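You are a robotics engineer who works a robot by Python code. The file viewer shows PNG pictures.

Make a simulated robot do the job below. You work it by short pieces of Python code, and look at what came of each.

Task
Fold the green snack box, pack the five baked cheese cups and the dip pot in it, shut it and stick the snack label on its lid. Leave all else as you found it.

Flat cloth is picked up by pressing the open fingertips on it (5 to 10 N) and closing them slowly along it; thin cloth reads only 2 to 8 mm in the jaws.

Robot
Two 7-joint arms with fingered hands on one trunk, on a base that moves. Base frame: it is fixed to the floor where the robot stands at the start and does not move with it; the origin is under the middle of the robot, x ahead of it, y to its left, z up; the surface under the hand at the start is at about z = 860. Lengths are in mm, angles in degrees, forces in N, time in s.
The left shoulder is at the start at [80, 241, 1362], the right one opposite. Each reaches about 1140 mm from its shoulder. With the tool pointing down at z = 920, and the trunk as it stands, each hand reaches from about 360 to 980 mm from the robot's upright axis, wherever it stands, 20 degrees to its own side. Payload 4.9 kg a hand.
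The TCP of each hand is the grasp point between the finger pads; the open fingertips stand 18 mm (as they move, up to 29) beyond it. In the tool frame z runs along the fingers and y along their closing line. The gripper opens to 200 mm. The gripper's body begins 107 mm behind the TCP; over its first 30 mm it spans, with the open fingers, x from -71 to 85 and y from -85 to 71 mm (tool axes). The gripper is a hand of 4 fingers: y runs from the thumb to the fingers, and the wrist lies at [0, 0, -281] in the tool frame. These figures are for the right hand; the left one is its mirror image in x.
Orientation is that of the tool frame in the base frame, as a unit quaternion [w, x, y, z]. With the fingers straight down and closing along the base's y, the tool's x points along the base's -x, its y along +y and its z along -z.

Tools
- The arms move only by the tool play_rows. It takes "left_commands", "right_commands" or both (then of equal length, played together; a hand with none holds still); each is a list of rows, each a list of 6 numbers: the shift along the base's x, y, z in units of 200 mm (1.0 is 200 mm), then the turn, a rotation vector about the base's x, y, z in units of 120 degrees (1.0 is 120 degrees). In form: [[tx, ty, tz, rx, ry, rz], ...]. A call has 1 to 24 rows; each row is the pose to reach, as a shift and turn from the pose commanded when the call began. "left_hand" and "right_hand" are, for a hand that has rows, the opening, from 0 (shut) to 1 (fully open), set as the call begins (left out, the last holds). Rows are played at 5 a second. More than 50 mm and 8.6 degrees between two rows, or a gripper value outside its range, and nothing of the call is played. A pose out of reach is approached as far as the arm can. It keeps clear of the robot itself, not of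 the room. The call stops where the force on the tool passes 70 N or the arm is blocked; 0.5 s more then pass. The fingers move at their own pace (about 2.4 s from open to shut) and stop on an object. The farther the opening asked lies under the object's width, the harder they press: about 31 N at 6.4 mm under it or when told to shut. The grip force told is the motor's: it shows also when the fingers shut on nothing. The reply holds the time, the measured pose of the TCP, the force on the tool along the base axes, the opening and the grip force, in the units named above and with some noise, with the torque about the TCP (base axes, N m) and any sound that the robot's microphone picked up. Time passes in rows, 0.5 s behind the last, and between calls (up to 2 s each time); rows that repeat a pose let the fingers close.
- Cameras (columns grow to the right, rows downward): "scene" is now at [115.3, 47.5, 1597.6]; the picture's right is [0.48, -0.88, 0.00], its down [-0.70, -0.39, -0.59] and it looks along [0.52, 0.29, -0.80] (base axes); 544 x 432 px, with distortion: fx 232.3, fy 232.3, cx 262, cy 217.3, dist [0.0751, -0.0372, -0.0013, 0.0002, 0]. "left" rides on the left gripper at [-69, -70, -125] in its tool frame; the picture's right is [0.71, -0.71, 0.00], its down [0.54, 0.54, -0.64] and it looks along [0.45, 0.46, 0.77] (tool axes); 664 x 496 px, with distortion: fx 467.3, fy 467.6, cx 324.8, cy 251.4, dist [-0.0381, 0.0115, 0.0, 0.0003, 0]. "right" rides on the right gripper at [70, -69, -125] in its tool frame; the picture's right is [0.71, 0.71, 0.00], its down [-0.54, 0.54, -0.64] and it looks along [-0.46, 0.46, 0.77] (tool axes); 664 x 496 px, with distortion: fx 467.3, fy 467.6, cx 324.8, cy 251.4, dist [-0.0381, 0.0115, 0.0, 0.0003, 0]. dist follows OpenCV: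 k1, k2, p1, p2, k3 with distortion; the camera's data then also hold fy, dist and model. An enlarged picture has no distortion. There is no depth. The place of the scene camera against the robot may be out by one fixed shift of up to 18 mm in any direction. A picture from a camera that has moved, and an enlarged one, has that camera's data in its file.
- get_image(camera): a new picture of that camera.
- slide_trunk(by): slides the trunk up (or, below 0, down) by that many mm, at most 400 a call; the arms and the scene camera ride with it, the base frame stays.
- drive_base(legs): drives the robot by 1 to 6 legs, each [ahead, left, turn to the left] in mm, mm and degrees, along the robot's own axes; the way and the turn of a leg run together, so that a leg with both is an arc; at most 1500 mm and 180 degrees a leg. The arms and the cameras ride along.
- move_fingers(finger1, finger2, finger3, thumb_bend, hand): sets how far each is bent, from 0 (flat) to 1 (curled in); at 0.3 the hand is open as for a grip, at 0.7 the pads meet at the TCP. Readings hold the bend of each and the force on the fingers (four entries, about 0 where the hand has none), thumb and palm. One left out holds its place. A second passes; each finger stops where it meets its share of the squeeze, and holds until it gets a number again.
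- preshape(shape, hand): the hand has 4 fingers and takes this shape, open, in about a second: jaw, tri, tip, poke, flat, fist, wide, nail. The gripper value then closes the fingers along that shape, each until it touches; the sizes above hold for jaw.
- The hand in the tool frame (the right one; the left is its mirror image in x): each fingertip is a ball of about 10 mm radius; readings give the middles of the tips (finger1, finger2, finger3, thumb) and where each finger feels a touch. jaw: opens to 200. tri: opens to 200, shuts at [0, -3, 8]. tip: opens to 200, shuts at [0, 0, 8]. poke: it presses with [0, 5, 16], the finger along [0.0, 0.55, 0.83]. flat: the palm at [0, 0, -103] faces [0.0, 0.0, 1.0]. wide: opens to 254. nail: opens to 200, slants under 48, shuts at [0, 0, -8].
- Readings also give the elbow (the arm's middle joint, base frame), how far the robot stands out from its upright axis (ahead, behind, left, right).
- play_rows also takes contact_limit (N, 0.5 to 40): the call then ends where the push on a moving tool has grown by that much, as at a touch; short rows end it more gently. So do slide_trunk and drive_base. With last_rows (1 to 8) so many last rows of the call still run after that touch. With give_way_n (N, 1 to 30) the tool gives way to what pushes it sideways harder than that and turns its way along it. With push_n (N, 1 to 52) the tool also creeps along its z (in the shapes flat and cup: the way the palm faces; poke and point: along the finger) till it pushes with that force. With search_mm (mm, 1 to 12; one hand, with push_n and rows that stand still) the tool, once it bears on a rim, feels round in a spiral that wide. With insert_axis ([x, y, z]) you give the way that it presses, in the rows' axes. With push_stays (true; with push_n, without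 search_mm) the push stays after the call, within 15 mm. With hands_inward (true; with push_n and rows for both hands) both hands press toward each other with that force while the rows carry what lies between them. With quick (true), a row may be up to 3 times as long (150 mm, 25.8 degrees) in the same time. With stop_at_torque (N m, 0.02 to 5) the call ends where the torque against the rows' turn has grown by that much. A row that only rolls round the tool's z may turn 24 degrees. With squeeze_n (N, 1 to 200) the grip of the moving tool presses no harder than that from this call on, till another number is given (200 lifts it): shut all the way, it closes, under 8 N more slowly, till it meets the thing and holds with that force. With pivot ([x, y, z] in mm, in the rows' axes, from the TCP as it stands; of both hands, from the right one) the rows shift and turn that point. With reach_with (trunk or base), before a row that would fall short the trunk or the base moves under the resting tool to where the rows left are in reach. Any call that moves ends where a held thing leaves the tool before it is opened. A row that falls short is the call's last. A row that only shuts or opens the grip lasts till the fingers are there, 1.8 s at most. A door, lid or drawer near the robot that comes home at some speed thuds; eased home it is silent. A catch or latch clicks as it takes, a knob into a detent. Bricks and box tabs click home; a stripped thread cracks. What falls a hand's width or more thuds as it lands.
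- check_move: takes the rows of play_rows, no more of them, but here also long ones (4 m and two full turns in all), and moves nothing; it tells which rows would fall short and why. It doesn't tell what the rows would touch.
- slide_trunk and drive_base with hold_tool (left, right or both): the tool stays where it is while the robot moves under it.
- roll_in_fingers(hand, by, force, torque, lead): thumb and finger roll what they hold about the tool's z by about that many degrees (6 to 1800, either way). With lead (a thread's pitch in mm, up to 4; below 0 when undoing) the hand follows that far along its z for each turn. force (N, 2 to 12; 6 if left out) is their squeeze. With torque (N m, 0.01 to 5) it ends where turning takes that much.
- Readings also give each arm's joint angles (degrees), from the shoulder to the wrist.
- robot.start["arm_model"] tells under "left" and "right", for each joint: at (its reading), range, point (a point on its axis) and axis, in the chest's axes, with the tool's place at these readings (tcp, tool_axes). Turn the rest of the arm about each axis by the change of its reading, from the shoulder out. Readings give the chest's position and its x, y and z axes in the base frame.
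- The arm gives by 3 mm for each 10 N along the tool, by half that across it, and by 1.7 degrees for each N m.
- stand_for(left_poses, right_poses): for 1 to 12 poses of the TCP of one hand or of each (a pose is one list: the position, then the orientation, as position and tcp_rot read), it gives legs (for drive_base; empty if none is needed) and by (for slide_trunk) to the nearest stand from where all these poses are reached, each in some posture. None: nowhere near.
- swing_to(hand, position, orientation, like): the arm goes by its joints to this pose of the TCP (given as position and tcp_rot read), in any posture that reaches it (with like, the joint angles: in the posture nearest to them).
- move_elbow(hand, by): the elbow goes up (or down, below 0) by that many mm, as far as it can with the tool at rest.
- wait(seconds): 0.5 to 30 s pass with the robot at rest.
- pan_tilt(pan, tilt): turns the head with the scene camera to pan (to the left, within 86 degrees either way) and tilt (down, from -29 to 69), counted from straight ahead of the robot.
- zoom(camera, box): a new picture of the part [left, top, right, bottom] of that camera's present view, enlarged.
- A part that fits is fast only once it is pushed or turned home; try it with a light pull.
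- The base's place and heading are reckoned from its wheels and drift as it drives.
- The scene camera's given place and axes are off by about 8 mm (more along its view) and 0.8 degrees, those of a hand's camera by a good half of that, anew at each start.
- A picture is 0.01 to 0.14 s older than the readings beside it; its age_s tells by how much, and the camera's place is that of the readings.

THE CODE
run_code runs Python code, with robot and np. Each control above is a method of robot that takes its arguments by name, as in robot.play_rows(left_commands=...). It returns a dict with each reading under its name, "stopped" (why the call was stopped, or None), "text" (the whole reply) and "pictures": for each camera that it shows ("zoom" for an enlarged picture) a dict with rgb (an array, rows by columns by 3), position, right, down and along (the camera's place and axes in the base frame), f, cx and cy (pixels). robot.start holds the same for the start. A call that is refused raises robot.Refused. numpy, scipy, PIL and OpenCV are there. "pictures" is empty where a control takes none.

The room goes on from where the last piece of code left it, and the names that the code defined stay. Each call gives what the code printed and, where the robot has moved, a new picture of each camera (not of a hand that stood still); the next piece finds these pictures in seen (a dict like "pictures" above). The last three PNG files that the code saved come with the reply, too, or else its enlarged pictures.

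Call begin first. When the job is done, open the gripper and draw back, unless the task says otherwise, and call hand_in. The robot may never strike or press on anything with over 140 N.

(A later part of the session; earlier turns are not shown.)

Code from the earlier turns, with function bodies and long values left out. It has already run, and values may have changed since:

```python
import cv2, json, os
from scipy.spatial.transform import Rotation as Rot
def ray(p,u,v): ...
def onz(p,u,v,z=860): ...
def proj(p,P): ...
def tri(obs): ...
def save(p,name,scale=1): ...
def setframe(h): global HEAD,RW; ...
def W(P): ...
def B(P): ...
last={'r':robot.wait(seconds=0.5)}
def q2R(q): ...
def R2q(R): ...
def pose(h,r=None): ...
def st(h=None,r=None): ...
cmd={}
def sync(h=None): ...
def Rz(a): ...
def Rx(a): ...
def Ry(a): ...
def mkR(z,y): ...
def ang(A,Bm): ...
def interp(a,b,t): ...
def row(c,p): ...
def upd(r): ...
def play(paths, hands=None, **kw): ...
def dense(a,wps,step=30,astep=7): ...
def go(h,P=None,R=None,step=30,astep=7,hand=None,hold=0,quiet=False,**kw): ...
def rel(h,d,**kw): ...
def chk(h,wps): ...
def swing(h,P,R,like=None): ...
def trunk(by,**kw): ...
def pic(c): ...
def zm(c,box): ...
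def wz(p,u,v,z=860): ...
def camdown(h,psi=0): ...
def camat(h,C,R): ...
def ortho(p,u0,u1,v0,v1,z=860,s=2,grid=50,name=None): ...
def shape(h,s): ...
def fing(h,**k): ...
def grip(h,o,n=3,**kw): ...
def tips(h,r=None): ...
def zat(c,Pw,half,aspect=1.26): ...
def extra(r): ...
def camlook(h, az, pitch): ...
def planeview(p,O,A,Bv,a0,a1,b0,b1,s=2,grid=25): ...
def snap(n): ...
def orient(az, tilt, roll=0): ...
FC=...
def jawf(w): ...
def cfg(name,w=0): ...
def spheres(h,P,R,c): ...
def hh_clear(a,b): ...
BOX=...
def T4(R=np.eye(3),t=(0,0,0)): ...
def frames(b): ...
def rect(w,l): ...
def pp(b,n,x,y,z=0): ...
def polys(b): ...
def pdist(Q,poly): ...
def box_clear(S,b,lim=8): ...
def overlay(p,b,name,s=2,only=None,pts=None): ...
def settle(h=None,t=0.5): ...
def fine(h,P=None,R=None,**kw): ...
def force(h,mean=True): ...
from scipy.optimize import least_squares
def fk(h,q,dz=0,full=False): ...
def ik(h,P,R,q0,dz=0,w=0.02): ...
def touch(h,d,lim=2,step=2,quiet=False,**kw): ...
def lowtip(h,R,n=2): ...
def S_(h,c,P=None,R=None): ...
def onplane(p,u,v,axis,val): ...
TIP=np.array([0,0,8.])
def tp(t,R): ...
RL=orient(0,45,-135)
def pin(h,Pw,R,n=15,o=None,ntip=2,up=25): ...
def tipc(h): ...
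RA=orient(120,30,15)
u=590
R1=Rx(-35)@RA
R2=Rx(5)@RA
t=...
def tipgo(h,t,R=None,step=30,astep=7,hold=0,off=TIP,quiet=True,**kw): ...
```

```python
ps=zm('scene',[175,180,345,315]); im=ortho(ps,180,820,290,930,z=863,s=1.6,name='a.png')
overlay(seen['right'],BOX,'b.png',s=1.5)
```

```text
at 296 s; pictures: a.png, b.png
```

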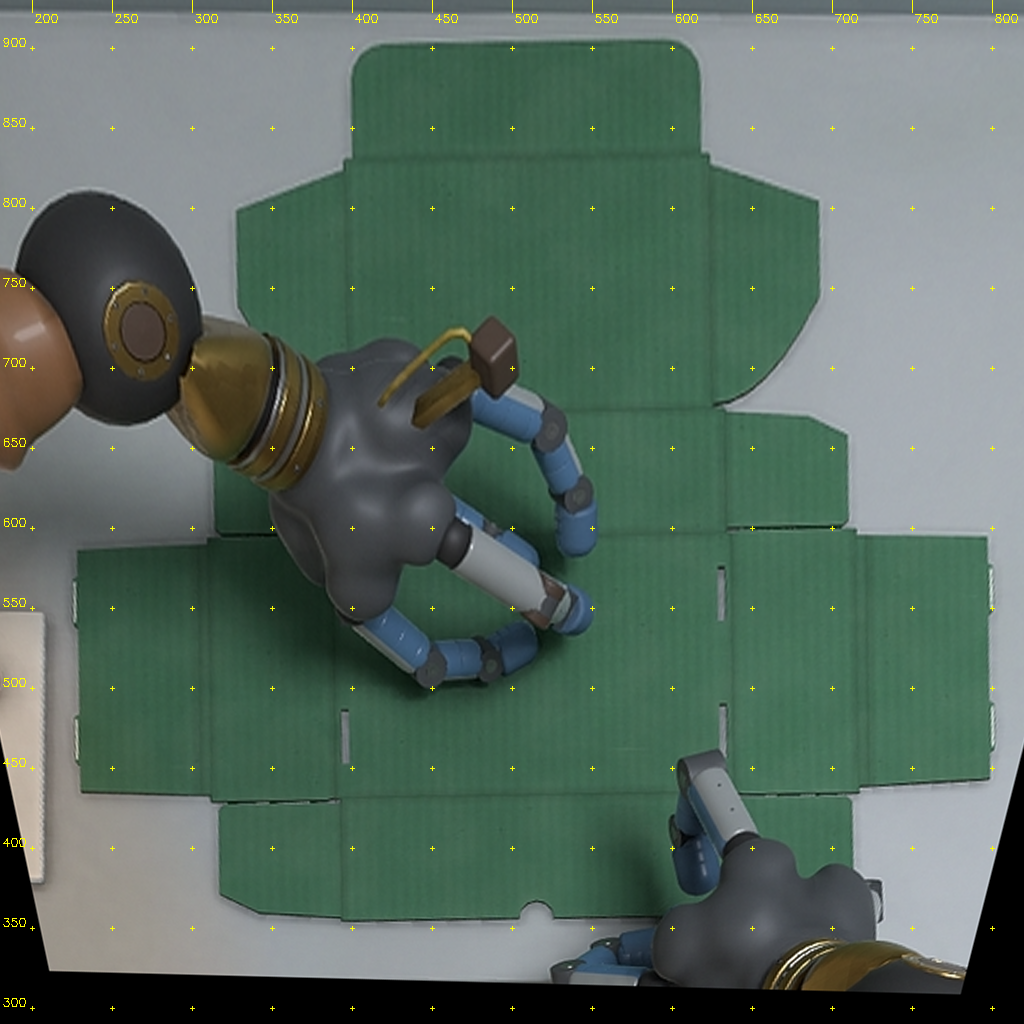

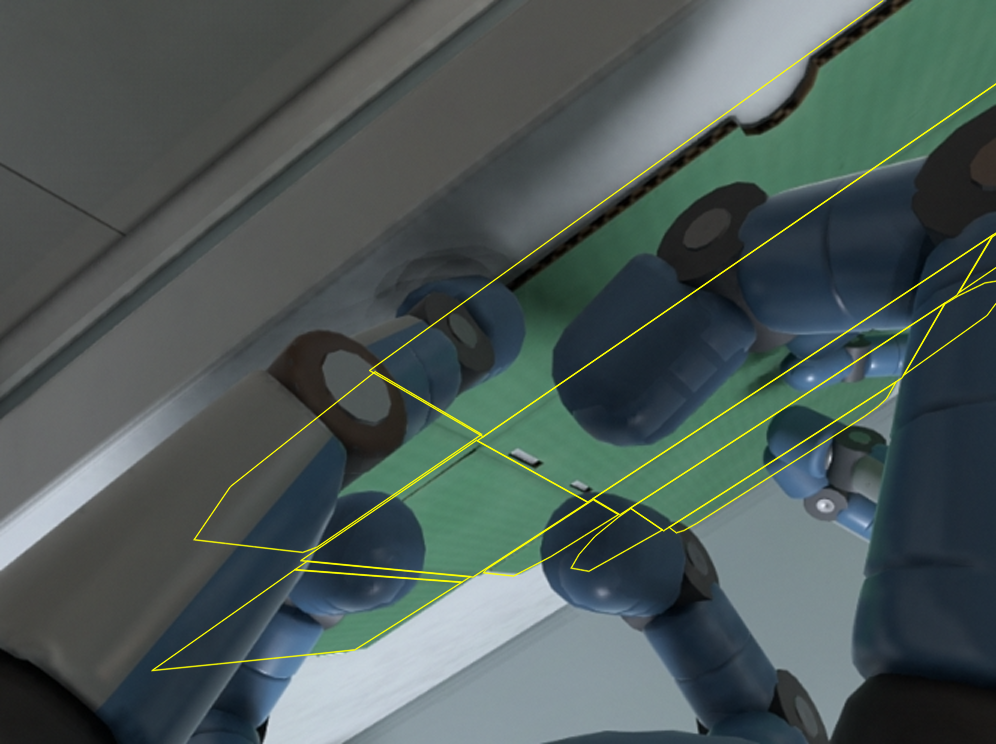

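```python
def o2px(p,X,Y,u0,v1,s,z): return proj(p,B([u0+X/s,v1-Y/s,z]))[0]
f_=lambda X,Y:o2px(ps,X,Y,180,930,1.6,863)
CAL={'scene':np.zeros(6),'right':np.zeros(6),'left':np.zeros(6)}
def corr(p,d):
    q=dict(p);A=np.stack([p['right'],p['down'],p['along']],1);A2=A@Rot.from_rotvec(np.radians(d[:3])).as_matrix()
    q['right'],q['down'],q['along']=A2.T;q['position']=np.array(p['position'])+A@d[3:6];return q
blank=[('il',75.5,76,(78,551)),('il',-75.5,76,(81,793)),('ir',-75.5,76,(987,537)),('ir',75.5,76,(989,779)),('lid',-115,159.5,(343,160)),('lid',115,159.5,(709,153)),('dl',128,68,(236,212)),('dr',-128,68,(818,201)),('sr',-82.5,79,(856,530)),('sr',82.5,79,(858,793)),('sl',82.5,79,(207,538)),('sl',-82.5,79,(211,801))]
tl=tips('left');print(tl)
def res(x):
    q=corr(ps,x[:6]);b=dict(BOX,c=x[6:8],yaw=x[8]);r=[]
    for n,a,c,uv in blank: r+=list((wz(q,*f_(*uv),863)-pp(b,n,a,c))[:2])
    for uv,P in (((44,613),(192,537)),((43,881),(191.5,370.5))): r+=list(wz(q,*f_(*uv),868)[:2]-P)
    for uv in ((50,970),(960,993)): r.append(wz(q,*f_(*uv),860)[1]-313)
    for uv,P in (((576,535),tl[0]),((574,612),tl[3])): r+=list(0.5*(wz(q,*f_(*uv),P[2])-P)[:2])
    return np.r_[r,x[:3]/0.8,x[3:6]/10]
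s=least_squares(res,np.r_[np.zeros(6),499,505,0]);print(np.round(s.x,2).tolist());print(s.fun)
CAL['scene']=s.x[:6];BOX['c']=s.x[6:8];BOX['yaw']=s.x[8]
_pic,_zm=pic,zm
def pic(c): return corr(robot.get_image(camera=c)['pictures'][c],CAL[c])
def zm(c,box):
    z=robot.zoom(camera=c,box=[int(b) for b in box])['pictures']['zoom']
    if not CAL[c].any(): return z
    p=robot.get_image(camera=c)['pictures'][c];q=corr(p,CAL[c])
    M=np.stack([q['right'],q['down'],q['along']],1)@np.linalg.inv(np.stack([p['right'],p['down'],p['along']],1))
    z=dict(z)
    for k in ('right','down','along'): z[k]=M@np.array(z[k])
    z['position']=np.array(z['position'])+q['position']-np.array(p['position']);return z
print({k:v for k,v in ps.items() if k!='rgb'},{k:v for k,v in seen['scene'].items() if k!='rgb'})
```

```text
[[520.7 563.3 903.7]
 [490.1 563.1 874.2]
 [490.4 519.4 872.8]
 [520.3 521.6 903.8]]
[-0.57, -0.86, -0.79, -3.37, -9.45, -10.33, 498.37, 512.05, 1.92]
[ 0.8  0.8  0.2 -0.5  0.   0.9 -0.1 -0.2 -0.5 -0.7  0.1  0.  -0.4 -0.6  0.3  0.5 -0.5 -0.5 -1.  -0.8  0.5  0.8  0.5  0.2 -1.8 -0.5  0.9 -1.9  2.2 -1.3  0.8
  2.6  0.9  0.4 -0.7 -1.1 -1.  -0.3 -0.9 -1. ]
{'position': array([ 389.4, -313.6, 1676.8]), 'right': array([ 0.7, -0.7, -0. ]), 'down': array([-0.6, -0.5, -0.6]), 'along': array([ 0.5,  0.4, -0.8]), 'f': 750.8, 'cx': 278.2, 'cy': 121.3, 'age_s': 0.125} {'position': array([ 389.4, -313.6, 1676.8]), 'right': array([ 0.7, -0.7, -0. ]), 'down': array([-0.6, -0.5, -0.6]), 'along': array([ 0.5,  0.4, -0.8]), 'f': 232.3, 'cx': 262.0, 'cy': 217.3, 'fy': 232.3, 'dist': array([ 0.1, -0. , -0. ,  0. ,  0. ]), 'model': 'radial', 'age_s': 0.125}
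at 296 s; pictures: none, as the robot has not moved
```

```python
def zm(c,box): return corr(robot.zoom(camera=c,box=[int(b) for b in box])['pictures']['zoom'],CAL[c])
def hingeframe(b,n):
    bb=dict(b);bb[n]=0;return frames(bb)[n]
def polar(b,n,P):
    F=hingeframe(b,n);L=(np.array(P)-F[:3,3])@F[:3,:3];return np.array([L[0],np.hypot(L[1],L[2]),np.degrees(np.arctan2(L[2],L[1]))])
def unpolar(b,n,x,r,ph):
    F=hingeframe(b,n);a=np.radians(ph);return F[:3,3]+F[:3,:3]@np.array([x,r*np.cos(a),r*np.sin(a)])
def fpolar(b,n,P,f):
    F=hingeframe(b,n);a=np.radians(polar(b,n,P)[2]);L=f@F[:3,:3];return np.array([L[0],L[1]*np.cos(a)+L[2]*np.sin(a),-L[1]*np.sin(a)+L[2]*np.cos(a)])
def arc(h,n,x,pts,R=None,off=TIP,dph=4,dr=3,hold=2,b=None,rep=True,**kw):
    b=b or BOX
    cur=polar(b,n,cmd[h][0]+cmd[h][1]@off);Ra=cmd[h][1];path=[]
    for k,pt in enumerate(pts):
        r_,ph=pt[:2];Rb=pt[2] if len(pt)>2 else Ra
        while ph-cur[2]>180: cur[2]+=360
        tgt=np.array([cur[0] if x is None else x,r_,ph]);m=int(max(1,np.ceil(abs(ph-cur[2])/dph),np.ceil(abs(r_-cur[1])/dr),np.ceil(abs(tgt[0]-cur[0])/10),np.ceil(ang(Ra,Rb)/5)))
        for i in range(1,m+1):
            q=cur+(tgt-cur)*i/m;Ri=interp((np.zeros(3),Ra),(np.zeros(3),Rb),i/m)[1];path.append((unpolar(b,n,*q)-Ri@off,Ri))
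        cur=tgt;Ra=Rb
    r=play({h:path+[path[-1]]*hold},None,**kw)
    if rep:
        t=tips(h)[3] if off is TIP else pose(h)[0]+pose(h)[1]@off
        print('pol',polar(b,n,t),'f(x,r,t)',fpolar(b,n,t,force(h)),'other',force('left' if h=='right' else 'right'),'STOP' if r['stopped'] else '')
    return r
c0=polar(BOX,'front',tipc('right'));print(c0,polar(BOX,'front',tips('right')[3]))
for ph in (12,17,23,30,40):
    arc('right','front',None,[(c0[1]-0.5,ph)],dph=2.5)
save(zm('right',[150,80,450,320]),'a.png')
```

```text
[-87.5  84.    8.4] [-86.4  88.6   7.2]
pol [-87.9  86.   11.4] f(x,r,t) [-0.9  6.3 -2. ] other [-0.7  1.1 15.8] 
pol [-86.2  84.9  15.8] f(x,r,t) [-0.1  0.3 -0.1] other [-1.3 -0.1 14.7] 
pol [-86.9  84.5  22.4] f(x,r,t) [0.1 0.1 0.5] other [-1.5 -0.1 15.1] 
pol [-86.6  83.5  29.1] f(x,r,t) [-0.1 -0.2  0.1] other [-1.6 -0.1 16.1] 
pol [-87.6  84.9  39.3] f(x,r,t) [-0.2  0.1  0. ] other [-0.9 -0.6 16.9]
at 303 s; pictures: scene, right, a.png
```

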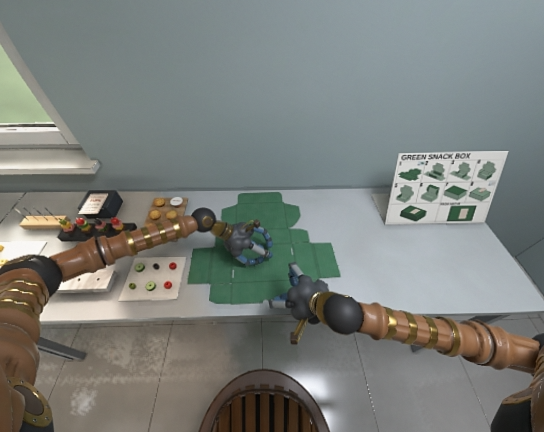

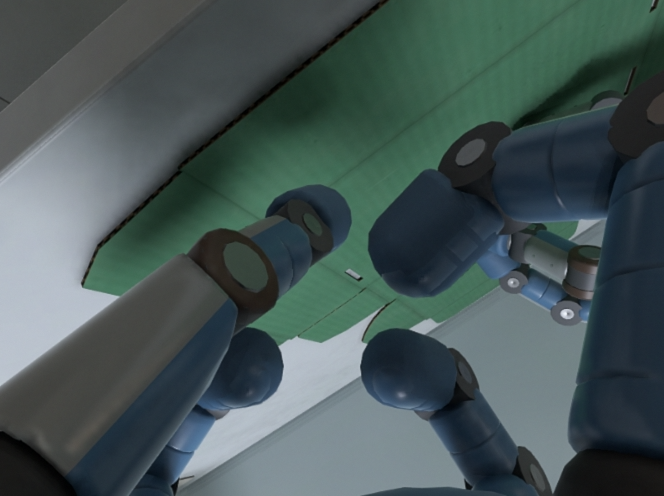

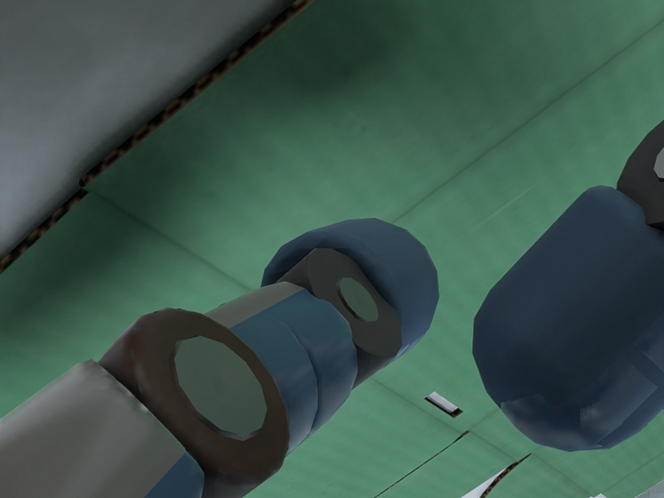

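```python
tipgo('right',[800,330,1020],RA)
sync('left'); rel('left',[0,0,50],quiet=True); grip('left',0.5,6)
RLy=Rz(1.9)@RL
pin('left',[498,530,874],RLy,n=10,up=10)
# drag and square up
P0,R0_=cmd['left']; c0=np.array([498.4,512.,P0[2]]); c1=np.array([590.,428.,P0[2]])
Pt=c1+Rz(-1.9)@(P0-c0)
r=go('left',Pt,RL,step=6,push_n=10,insert_axis=[0,0,-1])
rel('left',[0,0,60],quiet=True)
ps=zm('scene',[175,180,385,347]); BOX['c']=np.array([590.,428]);BOX['yaw']=0; overlay(ps,BOX,'a.png',s=1.8)
```

```text
>> right hand out of reach, approached as far as the arm can: row 3 (row 3: joint 4 at its end (1 is at the shoulder); short by 26.0 mm and 1.0 degrees)
  !! off right 173.9 3.3
  >> stopped in row 6 (left hand): the force on the tool changed by as much as was asked; the commanded pose now lies on the row's line, as far along as the tool got
pinned [[499.2, 487.1, 873.9], [497.2, 572.1, 874.0]] [-1.4 -0.3  8.9]
left P [611.9 447.8 909.7] z [0.7, 0.0, -0.71] y [-0.5, 0.71, -0.49] F [-2.2  2.2  9.6] w 99.4 g 0.0 J [46.3, 54.9, -111.1, 110.8, 65.7, -43.5, 111.5] elb [  30.2  302.8 1167.8]
at 319 s; pictures: scene, right, left, a.png
```

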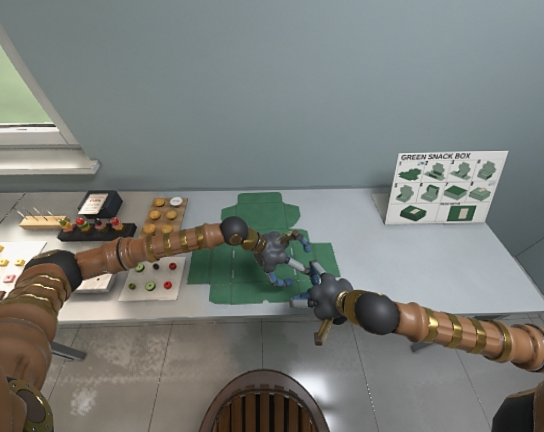

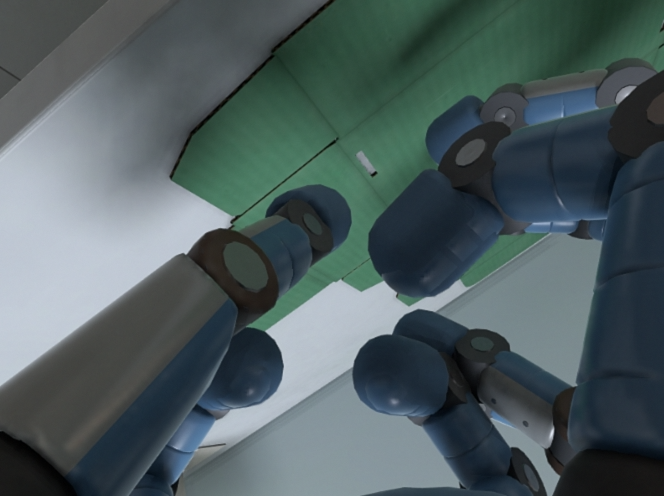

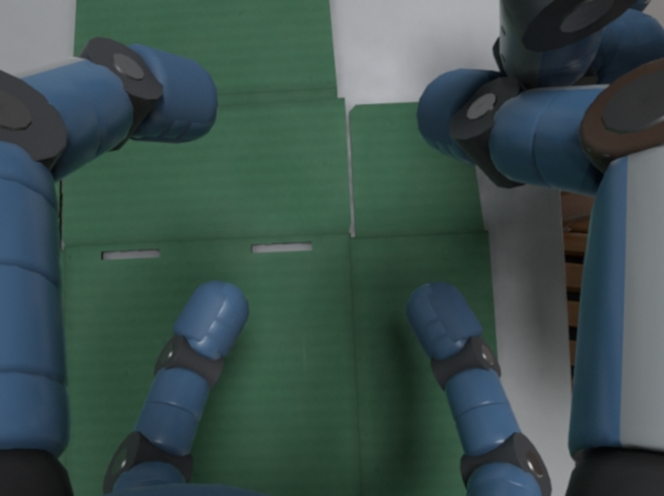

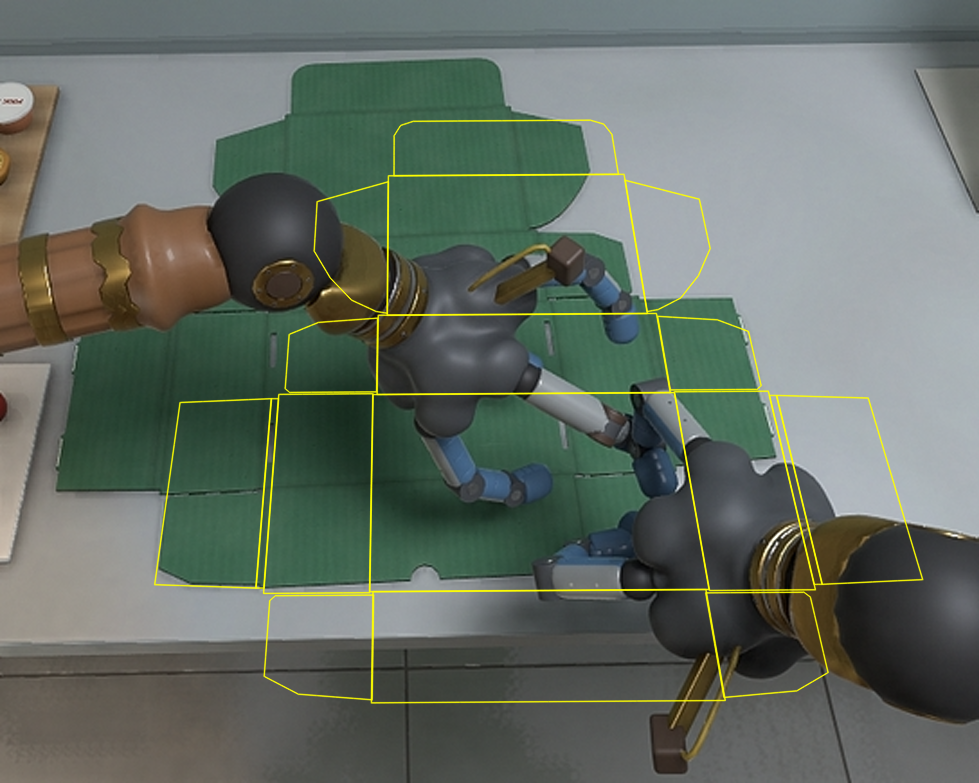

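```python
class Abort(Exception): pass
_play=play
def play(paths,hands=None,**kw):
    r=_play(paths,hands,**kw)
    if r['stopped']=='off' or 'out of reach' in r['text'] or (r['stopped'] and 'contact_limit' not in kw):
        st(); raise Abort(str(r['stopped']))
    return r
settle(); sync(); st(); print(hh_clear(S_('left',cfg('jaw',100)),S_('right',cfg('poke'))))
rel('left',[-100,30,30])
rel('right',[30,20,20])
r=upd(robot.drive_base(legs=[[-140,-90,0]])); extra(r); settle(); sync(); st(); print(r['robot x, y, heading'])
ps=zm('scene',[150,150,360,317]); BOX['c']=np.array([498.4,512]);BOX['yaw']=1.9; overlay(ps,BOX,'a.png',s=1.8)
```

```text
left P [612.3 446.9 965. ] z [0.71, -0.0, -0.71] y [-0.49, 0.72, -0.5] F [-10.3   4.5  -4.3] w 98.5 g 0.0 J [46.6, 57.5, -107.6, 116.1, 67.0, -46.8, 114.9] elb [  19.6  308.9 1183. ]
right P [651.2 356.9 951.5] z [-0.26, 0.5, -0.83] y [-0.18, 0.82, 0.55] F [10.3 -5.   5.4] w 0.1 g 0.1 J [81.2, 64.1, -137.2, 147.3, 11.0, -68.6, 65.8] elb [1118.4   87.  1213.3]
(np.float64(-7.4), 'thd', 'f2m')
left P [514.7 474.5 994.4] z [0.71, 0.0, -0.71] y [-0.5, 0.71, -0.5] F [ 0.  -0.8 -0.2] w 99.3 g 0.0 J [57.3, 63.7, -107.3, 118.2, 80.5, -47.8, 103.0] elb [ -51.6  276.4 1228.1]
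right P [679.2 374.8 967.3] z [-0.26, 0.48, -0.84] y [-0.2, 0.82, 0.53] F [-0.1 -0.3 -0.9] w 0.1 g 0.0 J [81.3, 68.9, -131.8, 147.0, 18.8, -65.6, 63.5] elb [1134.1   89.5 1251.8]
left P [598.3 333.  996. ] z [0.71, -0.0, -0.71] y [-0.5, 0.71, -0.5] F [-0.   0.4  0.7] w 99.3 g 0.0 J [57.2, 63.6, -107.3, 118.1, 80.7, -47.9, 103.0] elb [  33.3  135.2 1227.7]
right P [763.4 233.5 969.6] z [-0.25, 0.48, -0.84] y [-0.2, 0.82, 0.53] F [ 1.2 -0.3  0.2] w 0.1 g 0.1 J [81.3, 68.8, -131.9, 147.0, 18.7, -65.7, 63.5] elb [1216.2  -51.2 1251.3]
[251.3, -562.3, 42.3]
at 325 s; pictures: scene, right, left, a.png
```

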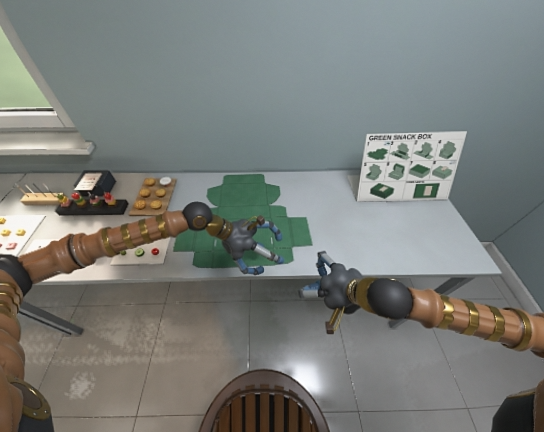

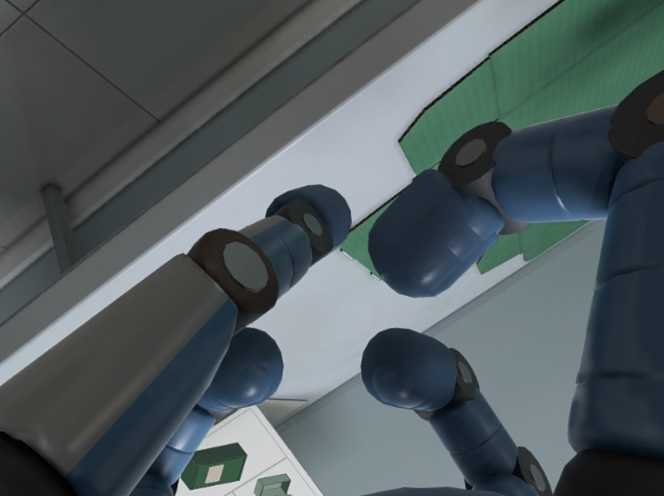

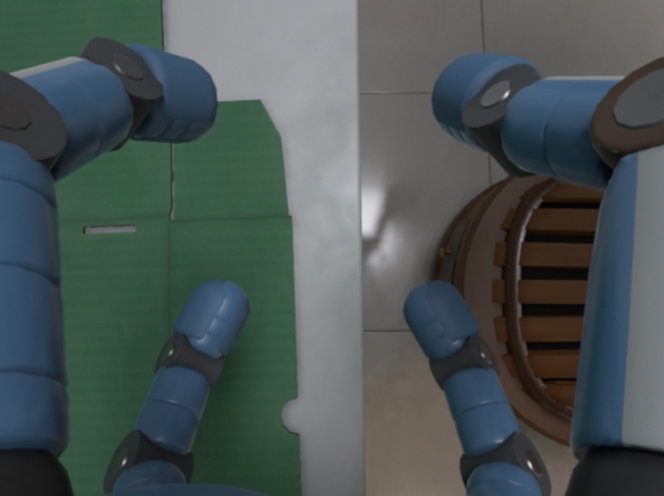

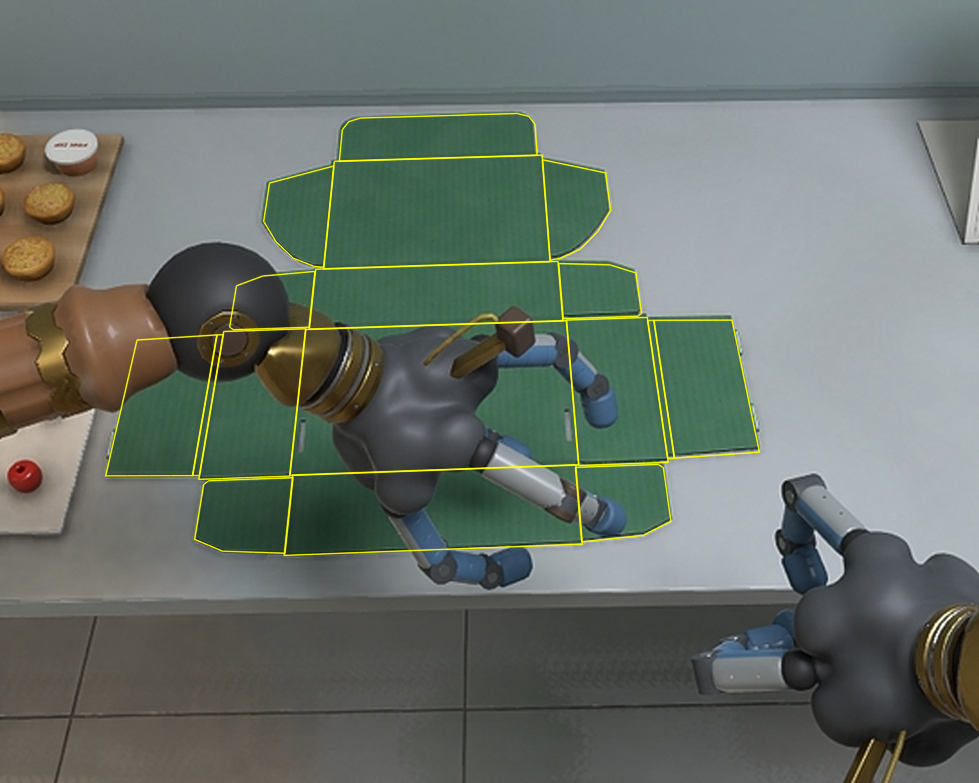

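```python
def f_ik(r,z):
    base=np.array([58,-107.]);tip=np.array([r,z])
    best=min(FC.values(),key=lambda c:np.linalg.norm(np.array(c[2])-tip))
    if abs(z-8)<5 and 5<r<112: best=jawf(max(0,2*(r-10)))
    d=np.array(best[2],float)-best[1];j=tip-24*d/np.linalg.norm(d)
    D=min(np.linalg.norm(j-base),100.5);e=(j-base)/np.linalg.norm(j-base);a=(60**2-41**2+D*D)/(2*D);hh=np.sqrt(max(0,3600-a*a))
    k=base+a*e+hh*np.array([e[1],-e[0]]);return [tuple(k),tuple(j),tuple(tip)]
def curcfg(h):
    t=np.array(last['r'][h+'_fingertips']);m=1 if h=='right' else -1
    return [f_ik(m*t[0,0],t[0,2]),f_ik(t[1,1],t[1,2]),f_ik(-m*t[2,0],t[2,2]),f_ik(-t[3,1],t[3,2])]
print(np.array(curcfg('right')).round().tolist())
def SS(h,P=None,R=None): return S_(h,curcfg(h),P,R)
MINHH=[4]
_play2=play
def play(paths,hands=None,**kw):
    n=max(len(v) for v in paths.values());c={h:curcfg(h) for h in ('left','right')}
    d0=hh_clear(SS('left'),SS('right'))[0]
    for i in range(n):
        S={h:spheres(h,*(paths[h][min(i,len(paths[h])-1)] if h in paths else cmd[h]),c[h]) for h in c}
        d=hh_clear(S['left'],S['right'])
        if d[0]<min(MINHH[0],d0-1): raise Abort('hands would touch %s at row %d'%(d,i))
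    return _play2(paths,hands,**kw)
go('right',[900,400,1020],RA)
RV=orient(0,0,-135)
go('left',[498,512,960],Rz(1.9)@RV)
pin('left',[498,512,874],Rz(1.9)@RV,n=10,ntip=4,up=15)
r=go('left',cmd['left'][0]+[15,-15,0],step=3,push_n=10,insert_axis=[0,0,-1])
ps=zm('scene',[150,150,360,317]); overlay(ps,BOX,'a.png',s=1.8)
```

```text
[[[89.0, -56.0], [57.0, -30.0], [34.0, -37.0]], [[90.0, -56.0], [57.0, -31.0], [34.0, -38.0]], [[90.0, -56.0], [56.0, -32.0], [34.0, -39.0]], [[37.0, -51.0], [13.0, -12.0], [0.0, 8.0]]]
right P [ 901.6  400.4 1017.3] z [-0.26, 0.43, -0.86] y [-0.2, 0.85, 0.49] F [0.6 0.2 0.4] w 0.1 g 0.1 J [75.9, 89.2, -114.6, 125.7, 58.9, -43.1, 44.5] elb [1244.6   -1.6 1407.5]
left P [496.4 510.5 961.5] z [0.0, 0.0, -1.0] y [-0.73, 0.68, -0.0] F [0.2 0.1 0.5] w 99.2 g 0.2 J [30.1, 81.8, -105.5, 88.8, 81.5, -74.3, 109.6] elb [ 163.3  287.7 1360.8]
  >> stopped in row 6 (left hand): the force on the tool changed by as much as was asked; the commanded pose now lies on the row's line, as far along as the tool got
pinned [[457.7, 467.9, 874.1], [456.0, 551.0, 874.5], [539.5, 555.4, 874.7], [542.1, 470.3, 875.3]] [-0.7  0.3  9.8]
left P [513.1 499.8 880.9] z [-0.01, 0.01, -1.0] y [-0.73, 0.68, 0.01] F [-3.   3.3 11.6] w 101.1 g 0.0 J [27.4, 75.9, -109.0, 84.6, 76.2, -70.3, 110.7] elb [ 186.7  282.7 1313.8]
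at 338 s; pictures: scene, right, left, a.png
```

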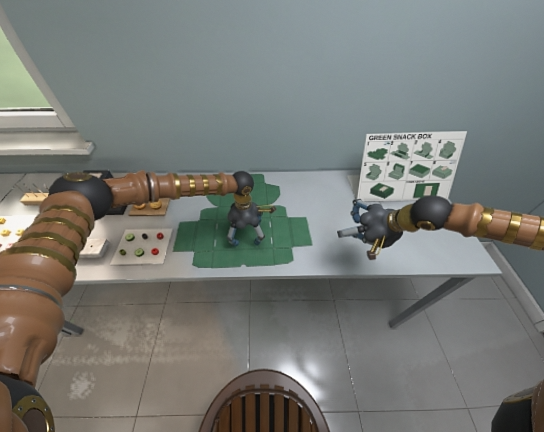

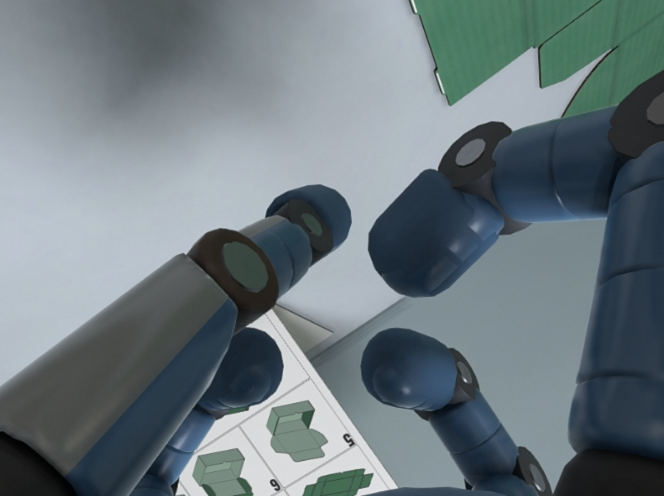

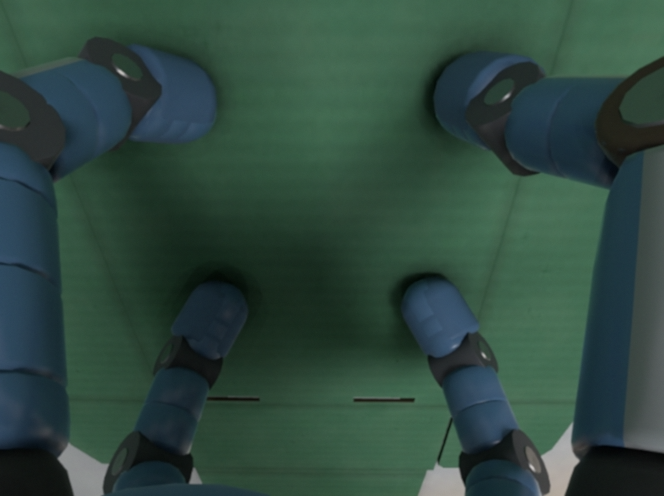

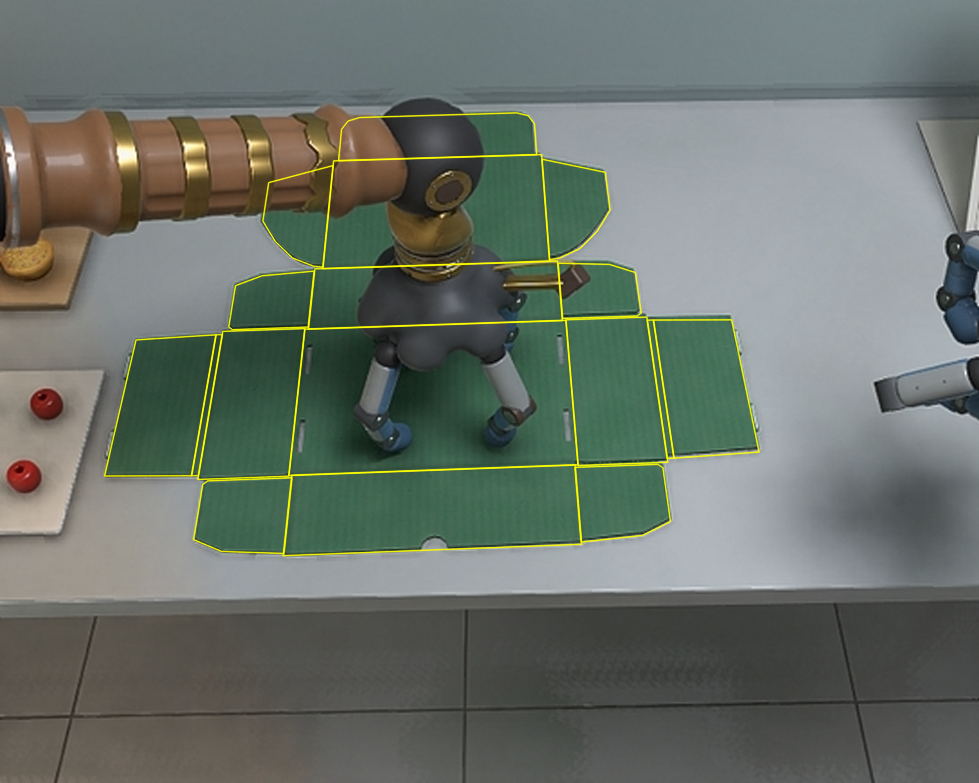

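```python
sync('left'); rel('left',[-15,12,30],quiet=True); grip('left',1.0,8)
pin('left',[498,512,874],Rz(1.9)@RV,n=10,ntip=4,up=15)
r=go('left',cmd['left'][0]+[15,-15,0],step=3,push_n=10,insert_axis=[0,0,-1])
ps=zm('scene',[150,150,360,317]); overlay(ps,BOX,'a.png',s=1.8)
```

```text
>> stopped in row 7 (left hand): the force on the tool changed by as much as was asked; the commanded pose now lies on the row's line, as far along as the tool got
pinned [[578.3, 435.7, 871.4], [423.2, 431.2, 871.5], [572.8, 591.8, 871.9], [417.4, 586.5, 872.1]] [-0.8 -0.5  8.4]
left P [513.  498.6 879.7] z [-0.0, 0.0, -1.0] y [-0.72, 0.69, 0.0] F [-4.5  3.1 11.6] w 200.1 g 0.0 J [27.8, 75.0, -108.2, 84.5, 75.7, -70.9, 109.6] elb [ 183.1  282.2 1304.3]
at 350 s; pictures: scene, left, a.png
```

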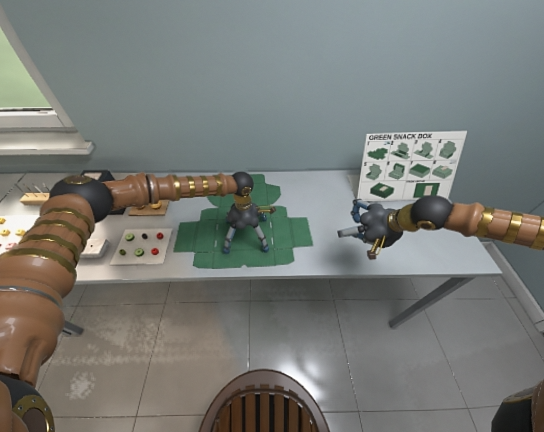

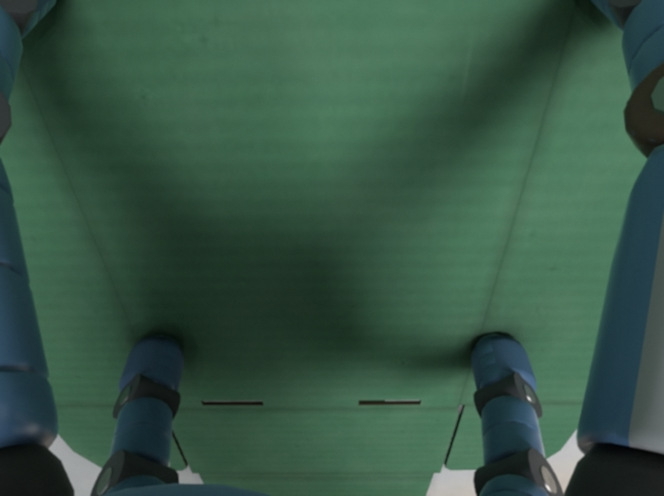

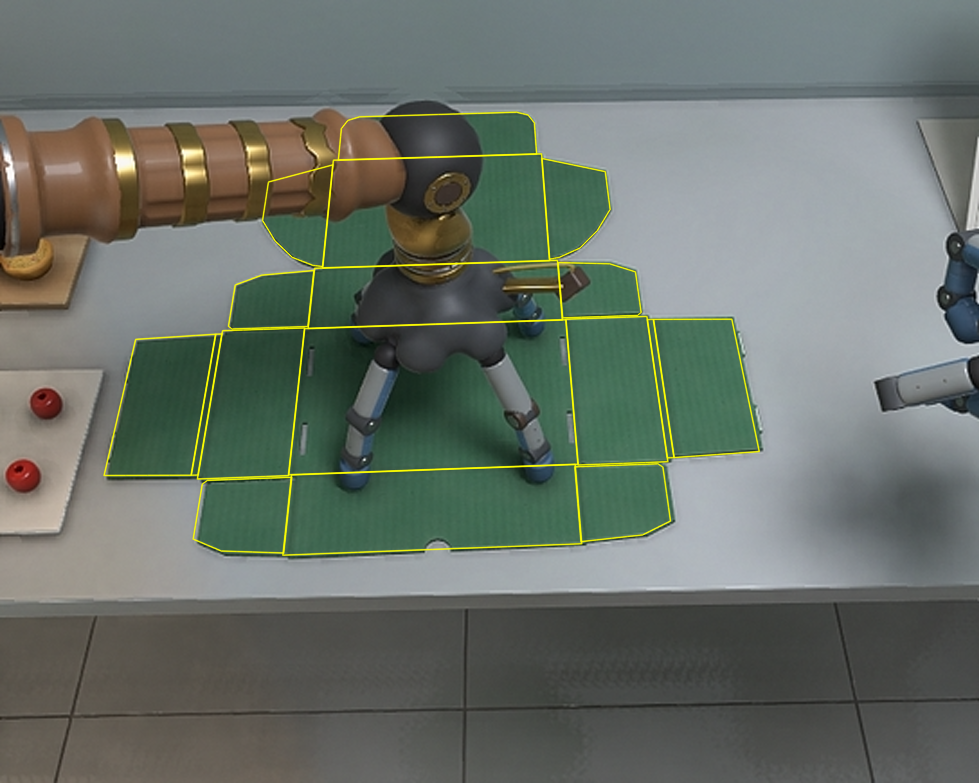

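```python
r=go('left',cmd['left'][0]+[20,-20,0],step=3,push_n=6,insert_axis=[0,0,-1])
ps=zm('scene',[150,150,360,317]); overlay(ps,BOX,'a.png',s=1.8)
```

```text
left P [531.7 476.6 879.5] z [0.0, 0.0, -1.0] y [-0.73, 0.69, -0.0] F [-1.9  2.4  7.4] w 200.0 g 0.1 J [27.1, 74.4, -108.1, 87.3, 74.2, -71.6, 113.5] elb [ 190.1  280.9 1300.5]
at 352 s; pictures: scene, left, a.png
```

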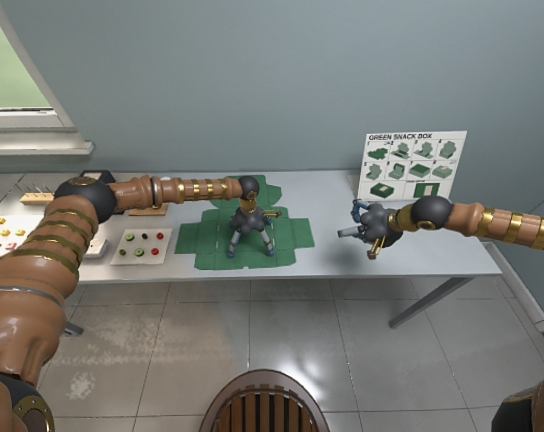

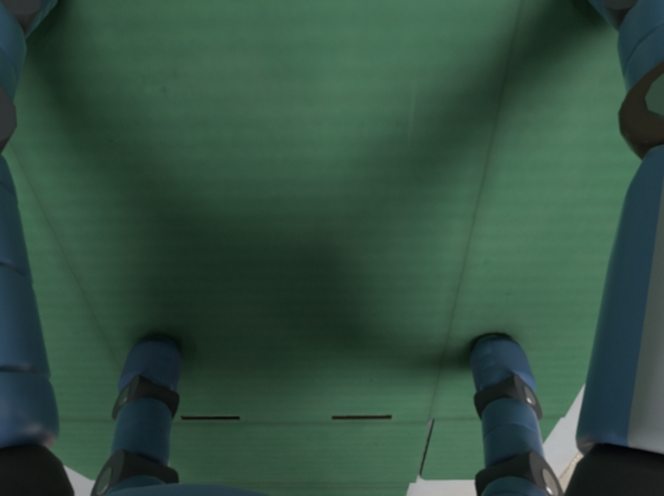

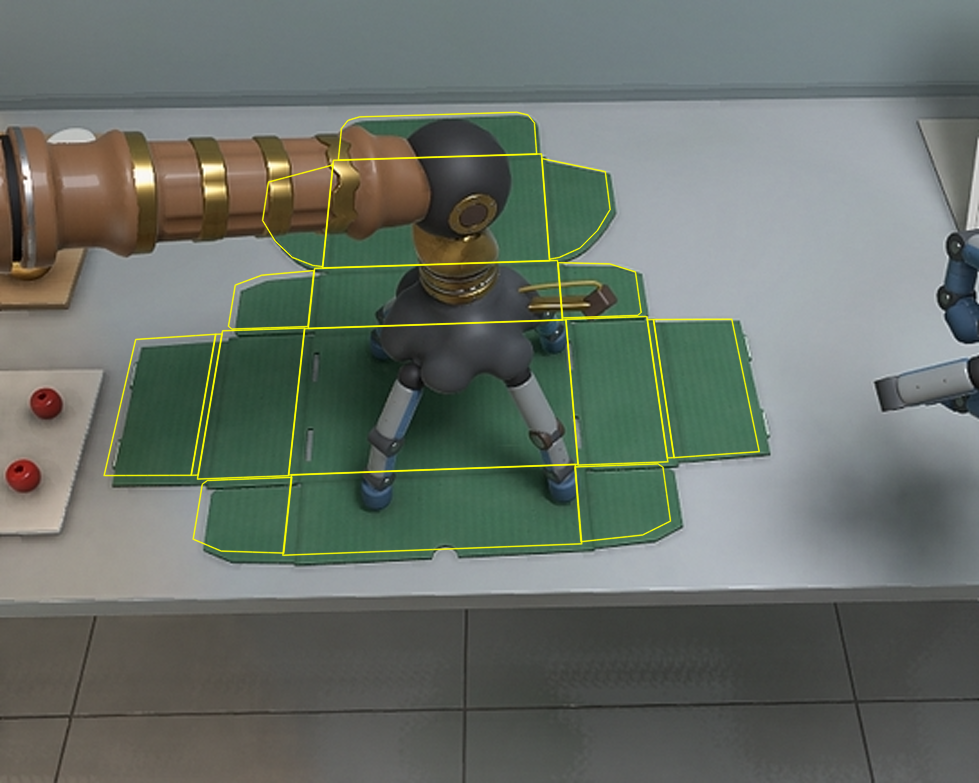

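```python
sync('left'); rel('left',[-25,35,30],quiet=True); shape('left','wide'); settle(t=1); print(last['r']['left_fingertips'])
pin('left',[505,508,873],Rz(2.5)@RV,n=8,ntip=4,up=15)
r=go('left',cmd['left'][0]+[20,-20,0],step=3,push_n=8,insert_axis=[0,0,-1])
ps=zm('scene',[150,150,360,317]); overlay(ps,BOX,'a.png',s=1.8)
```

```text
[[-137.9, -0.5, -9.2], [0.3, 137.6, -8.6], [137.0, 0.3, -8.9], [-0.9, -136.6, -12.1]]
  >> stopped in row 7 (left hand): the force on the tool changed by as much as was asked; the commanded pose now lies on the row's line, as far along as the tool got
pinned [[600.8, 610.0, 870.0], [412.2, 404.8, 870.9], [404.5, 600.1, 871.2], [607.4, 415.7, 872.5]] [-0.3 -0.2  6.5]
left P [525.9 487.2 861.5] z [-0.01, 0.0, -1.0] y [-0.73, 0.68, 0.01] F [-2.   3.6  9. ] w 253.5 g 0.1 J [26.6, 72.7, -108.0, 84.1, 73.2, -71.1, 112.0] elb [ 197.  280. 1292.]
at 364 s; pictures: scene, left, a.png
```

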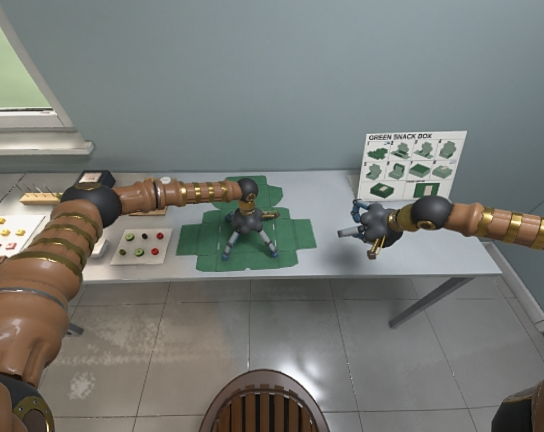

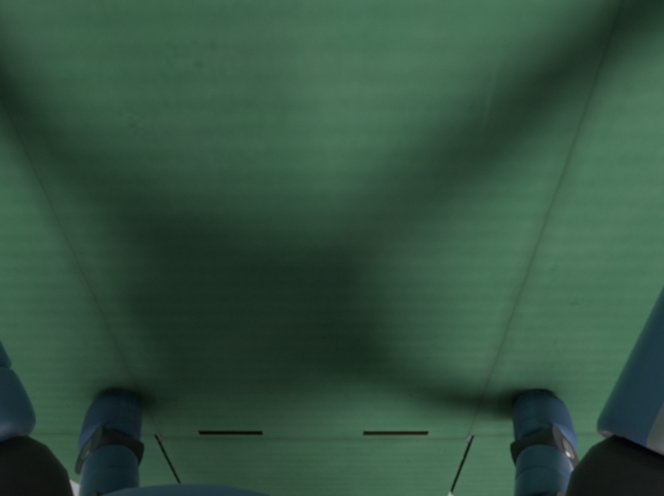

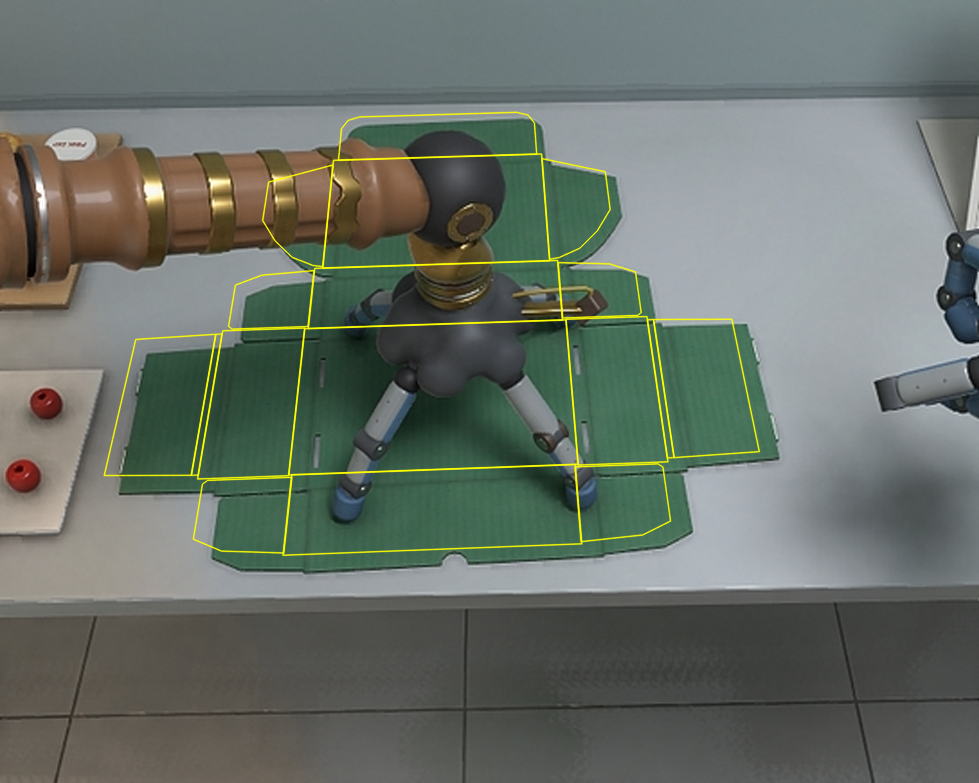

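```python
from scipy.optimize import minimize
def masks(p):
    a=np.asarray(p['rgb']).astype(float);r,g,b=a[...,0],a[...,1],a[...,2];s=a.sum(2)+1e-6
    G=((g-r)/s>0.085)&((g-b)/s>0.035)&(g>12)
    T=(~G)&(a.min(2)>85)&((a.max(2)-a.min(2))<38)
    return G,T
def rend(p,b,shp,skip=()):
    M=np.zeros(shp,np.uint8)
    for n,Q in polys(b).items():
        if n in skip: continue
        if 'dist' in p: Q=np.vstack([Q[i]+(Q[(i+1)%len(Q)]-Q[i])*t for i in range(len(Q)) for t in (0,.33,.66)])
        c=(B(Q)-p['position'])@p['along']
        if c.min()<15: continue
        cv2.fillPoly(M,[np.round(np.clip(proj(p,B(Q)),-3000,3000)*16).astype(np.int32)],255,cv2.LINE_AA,4)
    return M
def setp(b,keys,x):
    b=dict(b);b['c']=np.array(b['c'],float)
    for k,v in zip(keys,x):
        if k=='u': b['c'][0]=v
        elif k=='v': b['c'][1]=v
        else:
            for kk in k.split('+'): b[kk]=float(v)
    return b
def getp(b,keys): return np.array([b['c'][0] if k=='u' else b['c'][1] if k=='v' else b[k.split('+')[0]] for k in keys],float)
def fit(pl,keys,b=None,step=6,show=True):
    b=b or BOX;pl=pl if isinstance(pl,list) else [pl]
    WW=[]
    for p in pl:
        G,T=masks(p);WW.append((T.astype(np.float32)-G.astype(np.float32))/255)
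    def cost(x):
        bb=setp(b,keys,x);return sum(float((rend(p,bb,w.shape)*w).sum()) for p,w in zip(pl,WW))
    x=getp(b,keys);c=cost(x);s=step
    while s>0.2:
        imp=False
        for i in range(len(x)):
            for sg in (1,-1):
                while True:
                    y=x.copy();y[i]+=sg*s*(0.3 if keys[i]=='yaw' else 1);cy=cost(y)
                    if cy<c: x,c,imp=y,cy,True
                    else: break
        if not imp: s/=2
    bb=setp(b,keys,x)
    if show: print('fit',dict(zip(keys,np.round(x,1).tolist())))
    return bb
BOX=fit(ps,['u','v','yaw'])
P0,R0_=cmd['left']
r=go('left',P0+[35,-35,0],step=3,push_n=8,insert_axis=[0,0,-1])
ps=zm('scene',[150,150,360,317]); BOX=fit(ps,['u','v','yaw']); overlay(ps,BOX,'a.png',s=1.8)
```

```text
fit {'u': 513.8, 'v': 498.5, 'yaw': 3.0}
left P [561.8 452.2 861.5] z [-0.0, 0.01, -1.0] y [-0.73, 0.68, 0.01] F [-1.4  4.2  7.5] w 253.3 g 0.0 J [25.1, 71.5, -107.8, 88.4, 70.5, -72.6, 118.2] elb [ 205.5  280.6 1279. ]
fit {'u': 523.2, 'v': 488.4, 'yaw': 3.7}
at 368 s; pictures: scene, left, a.png
```

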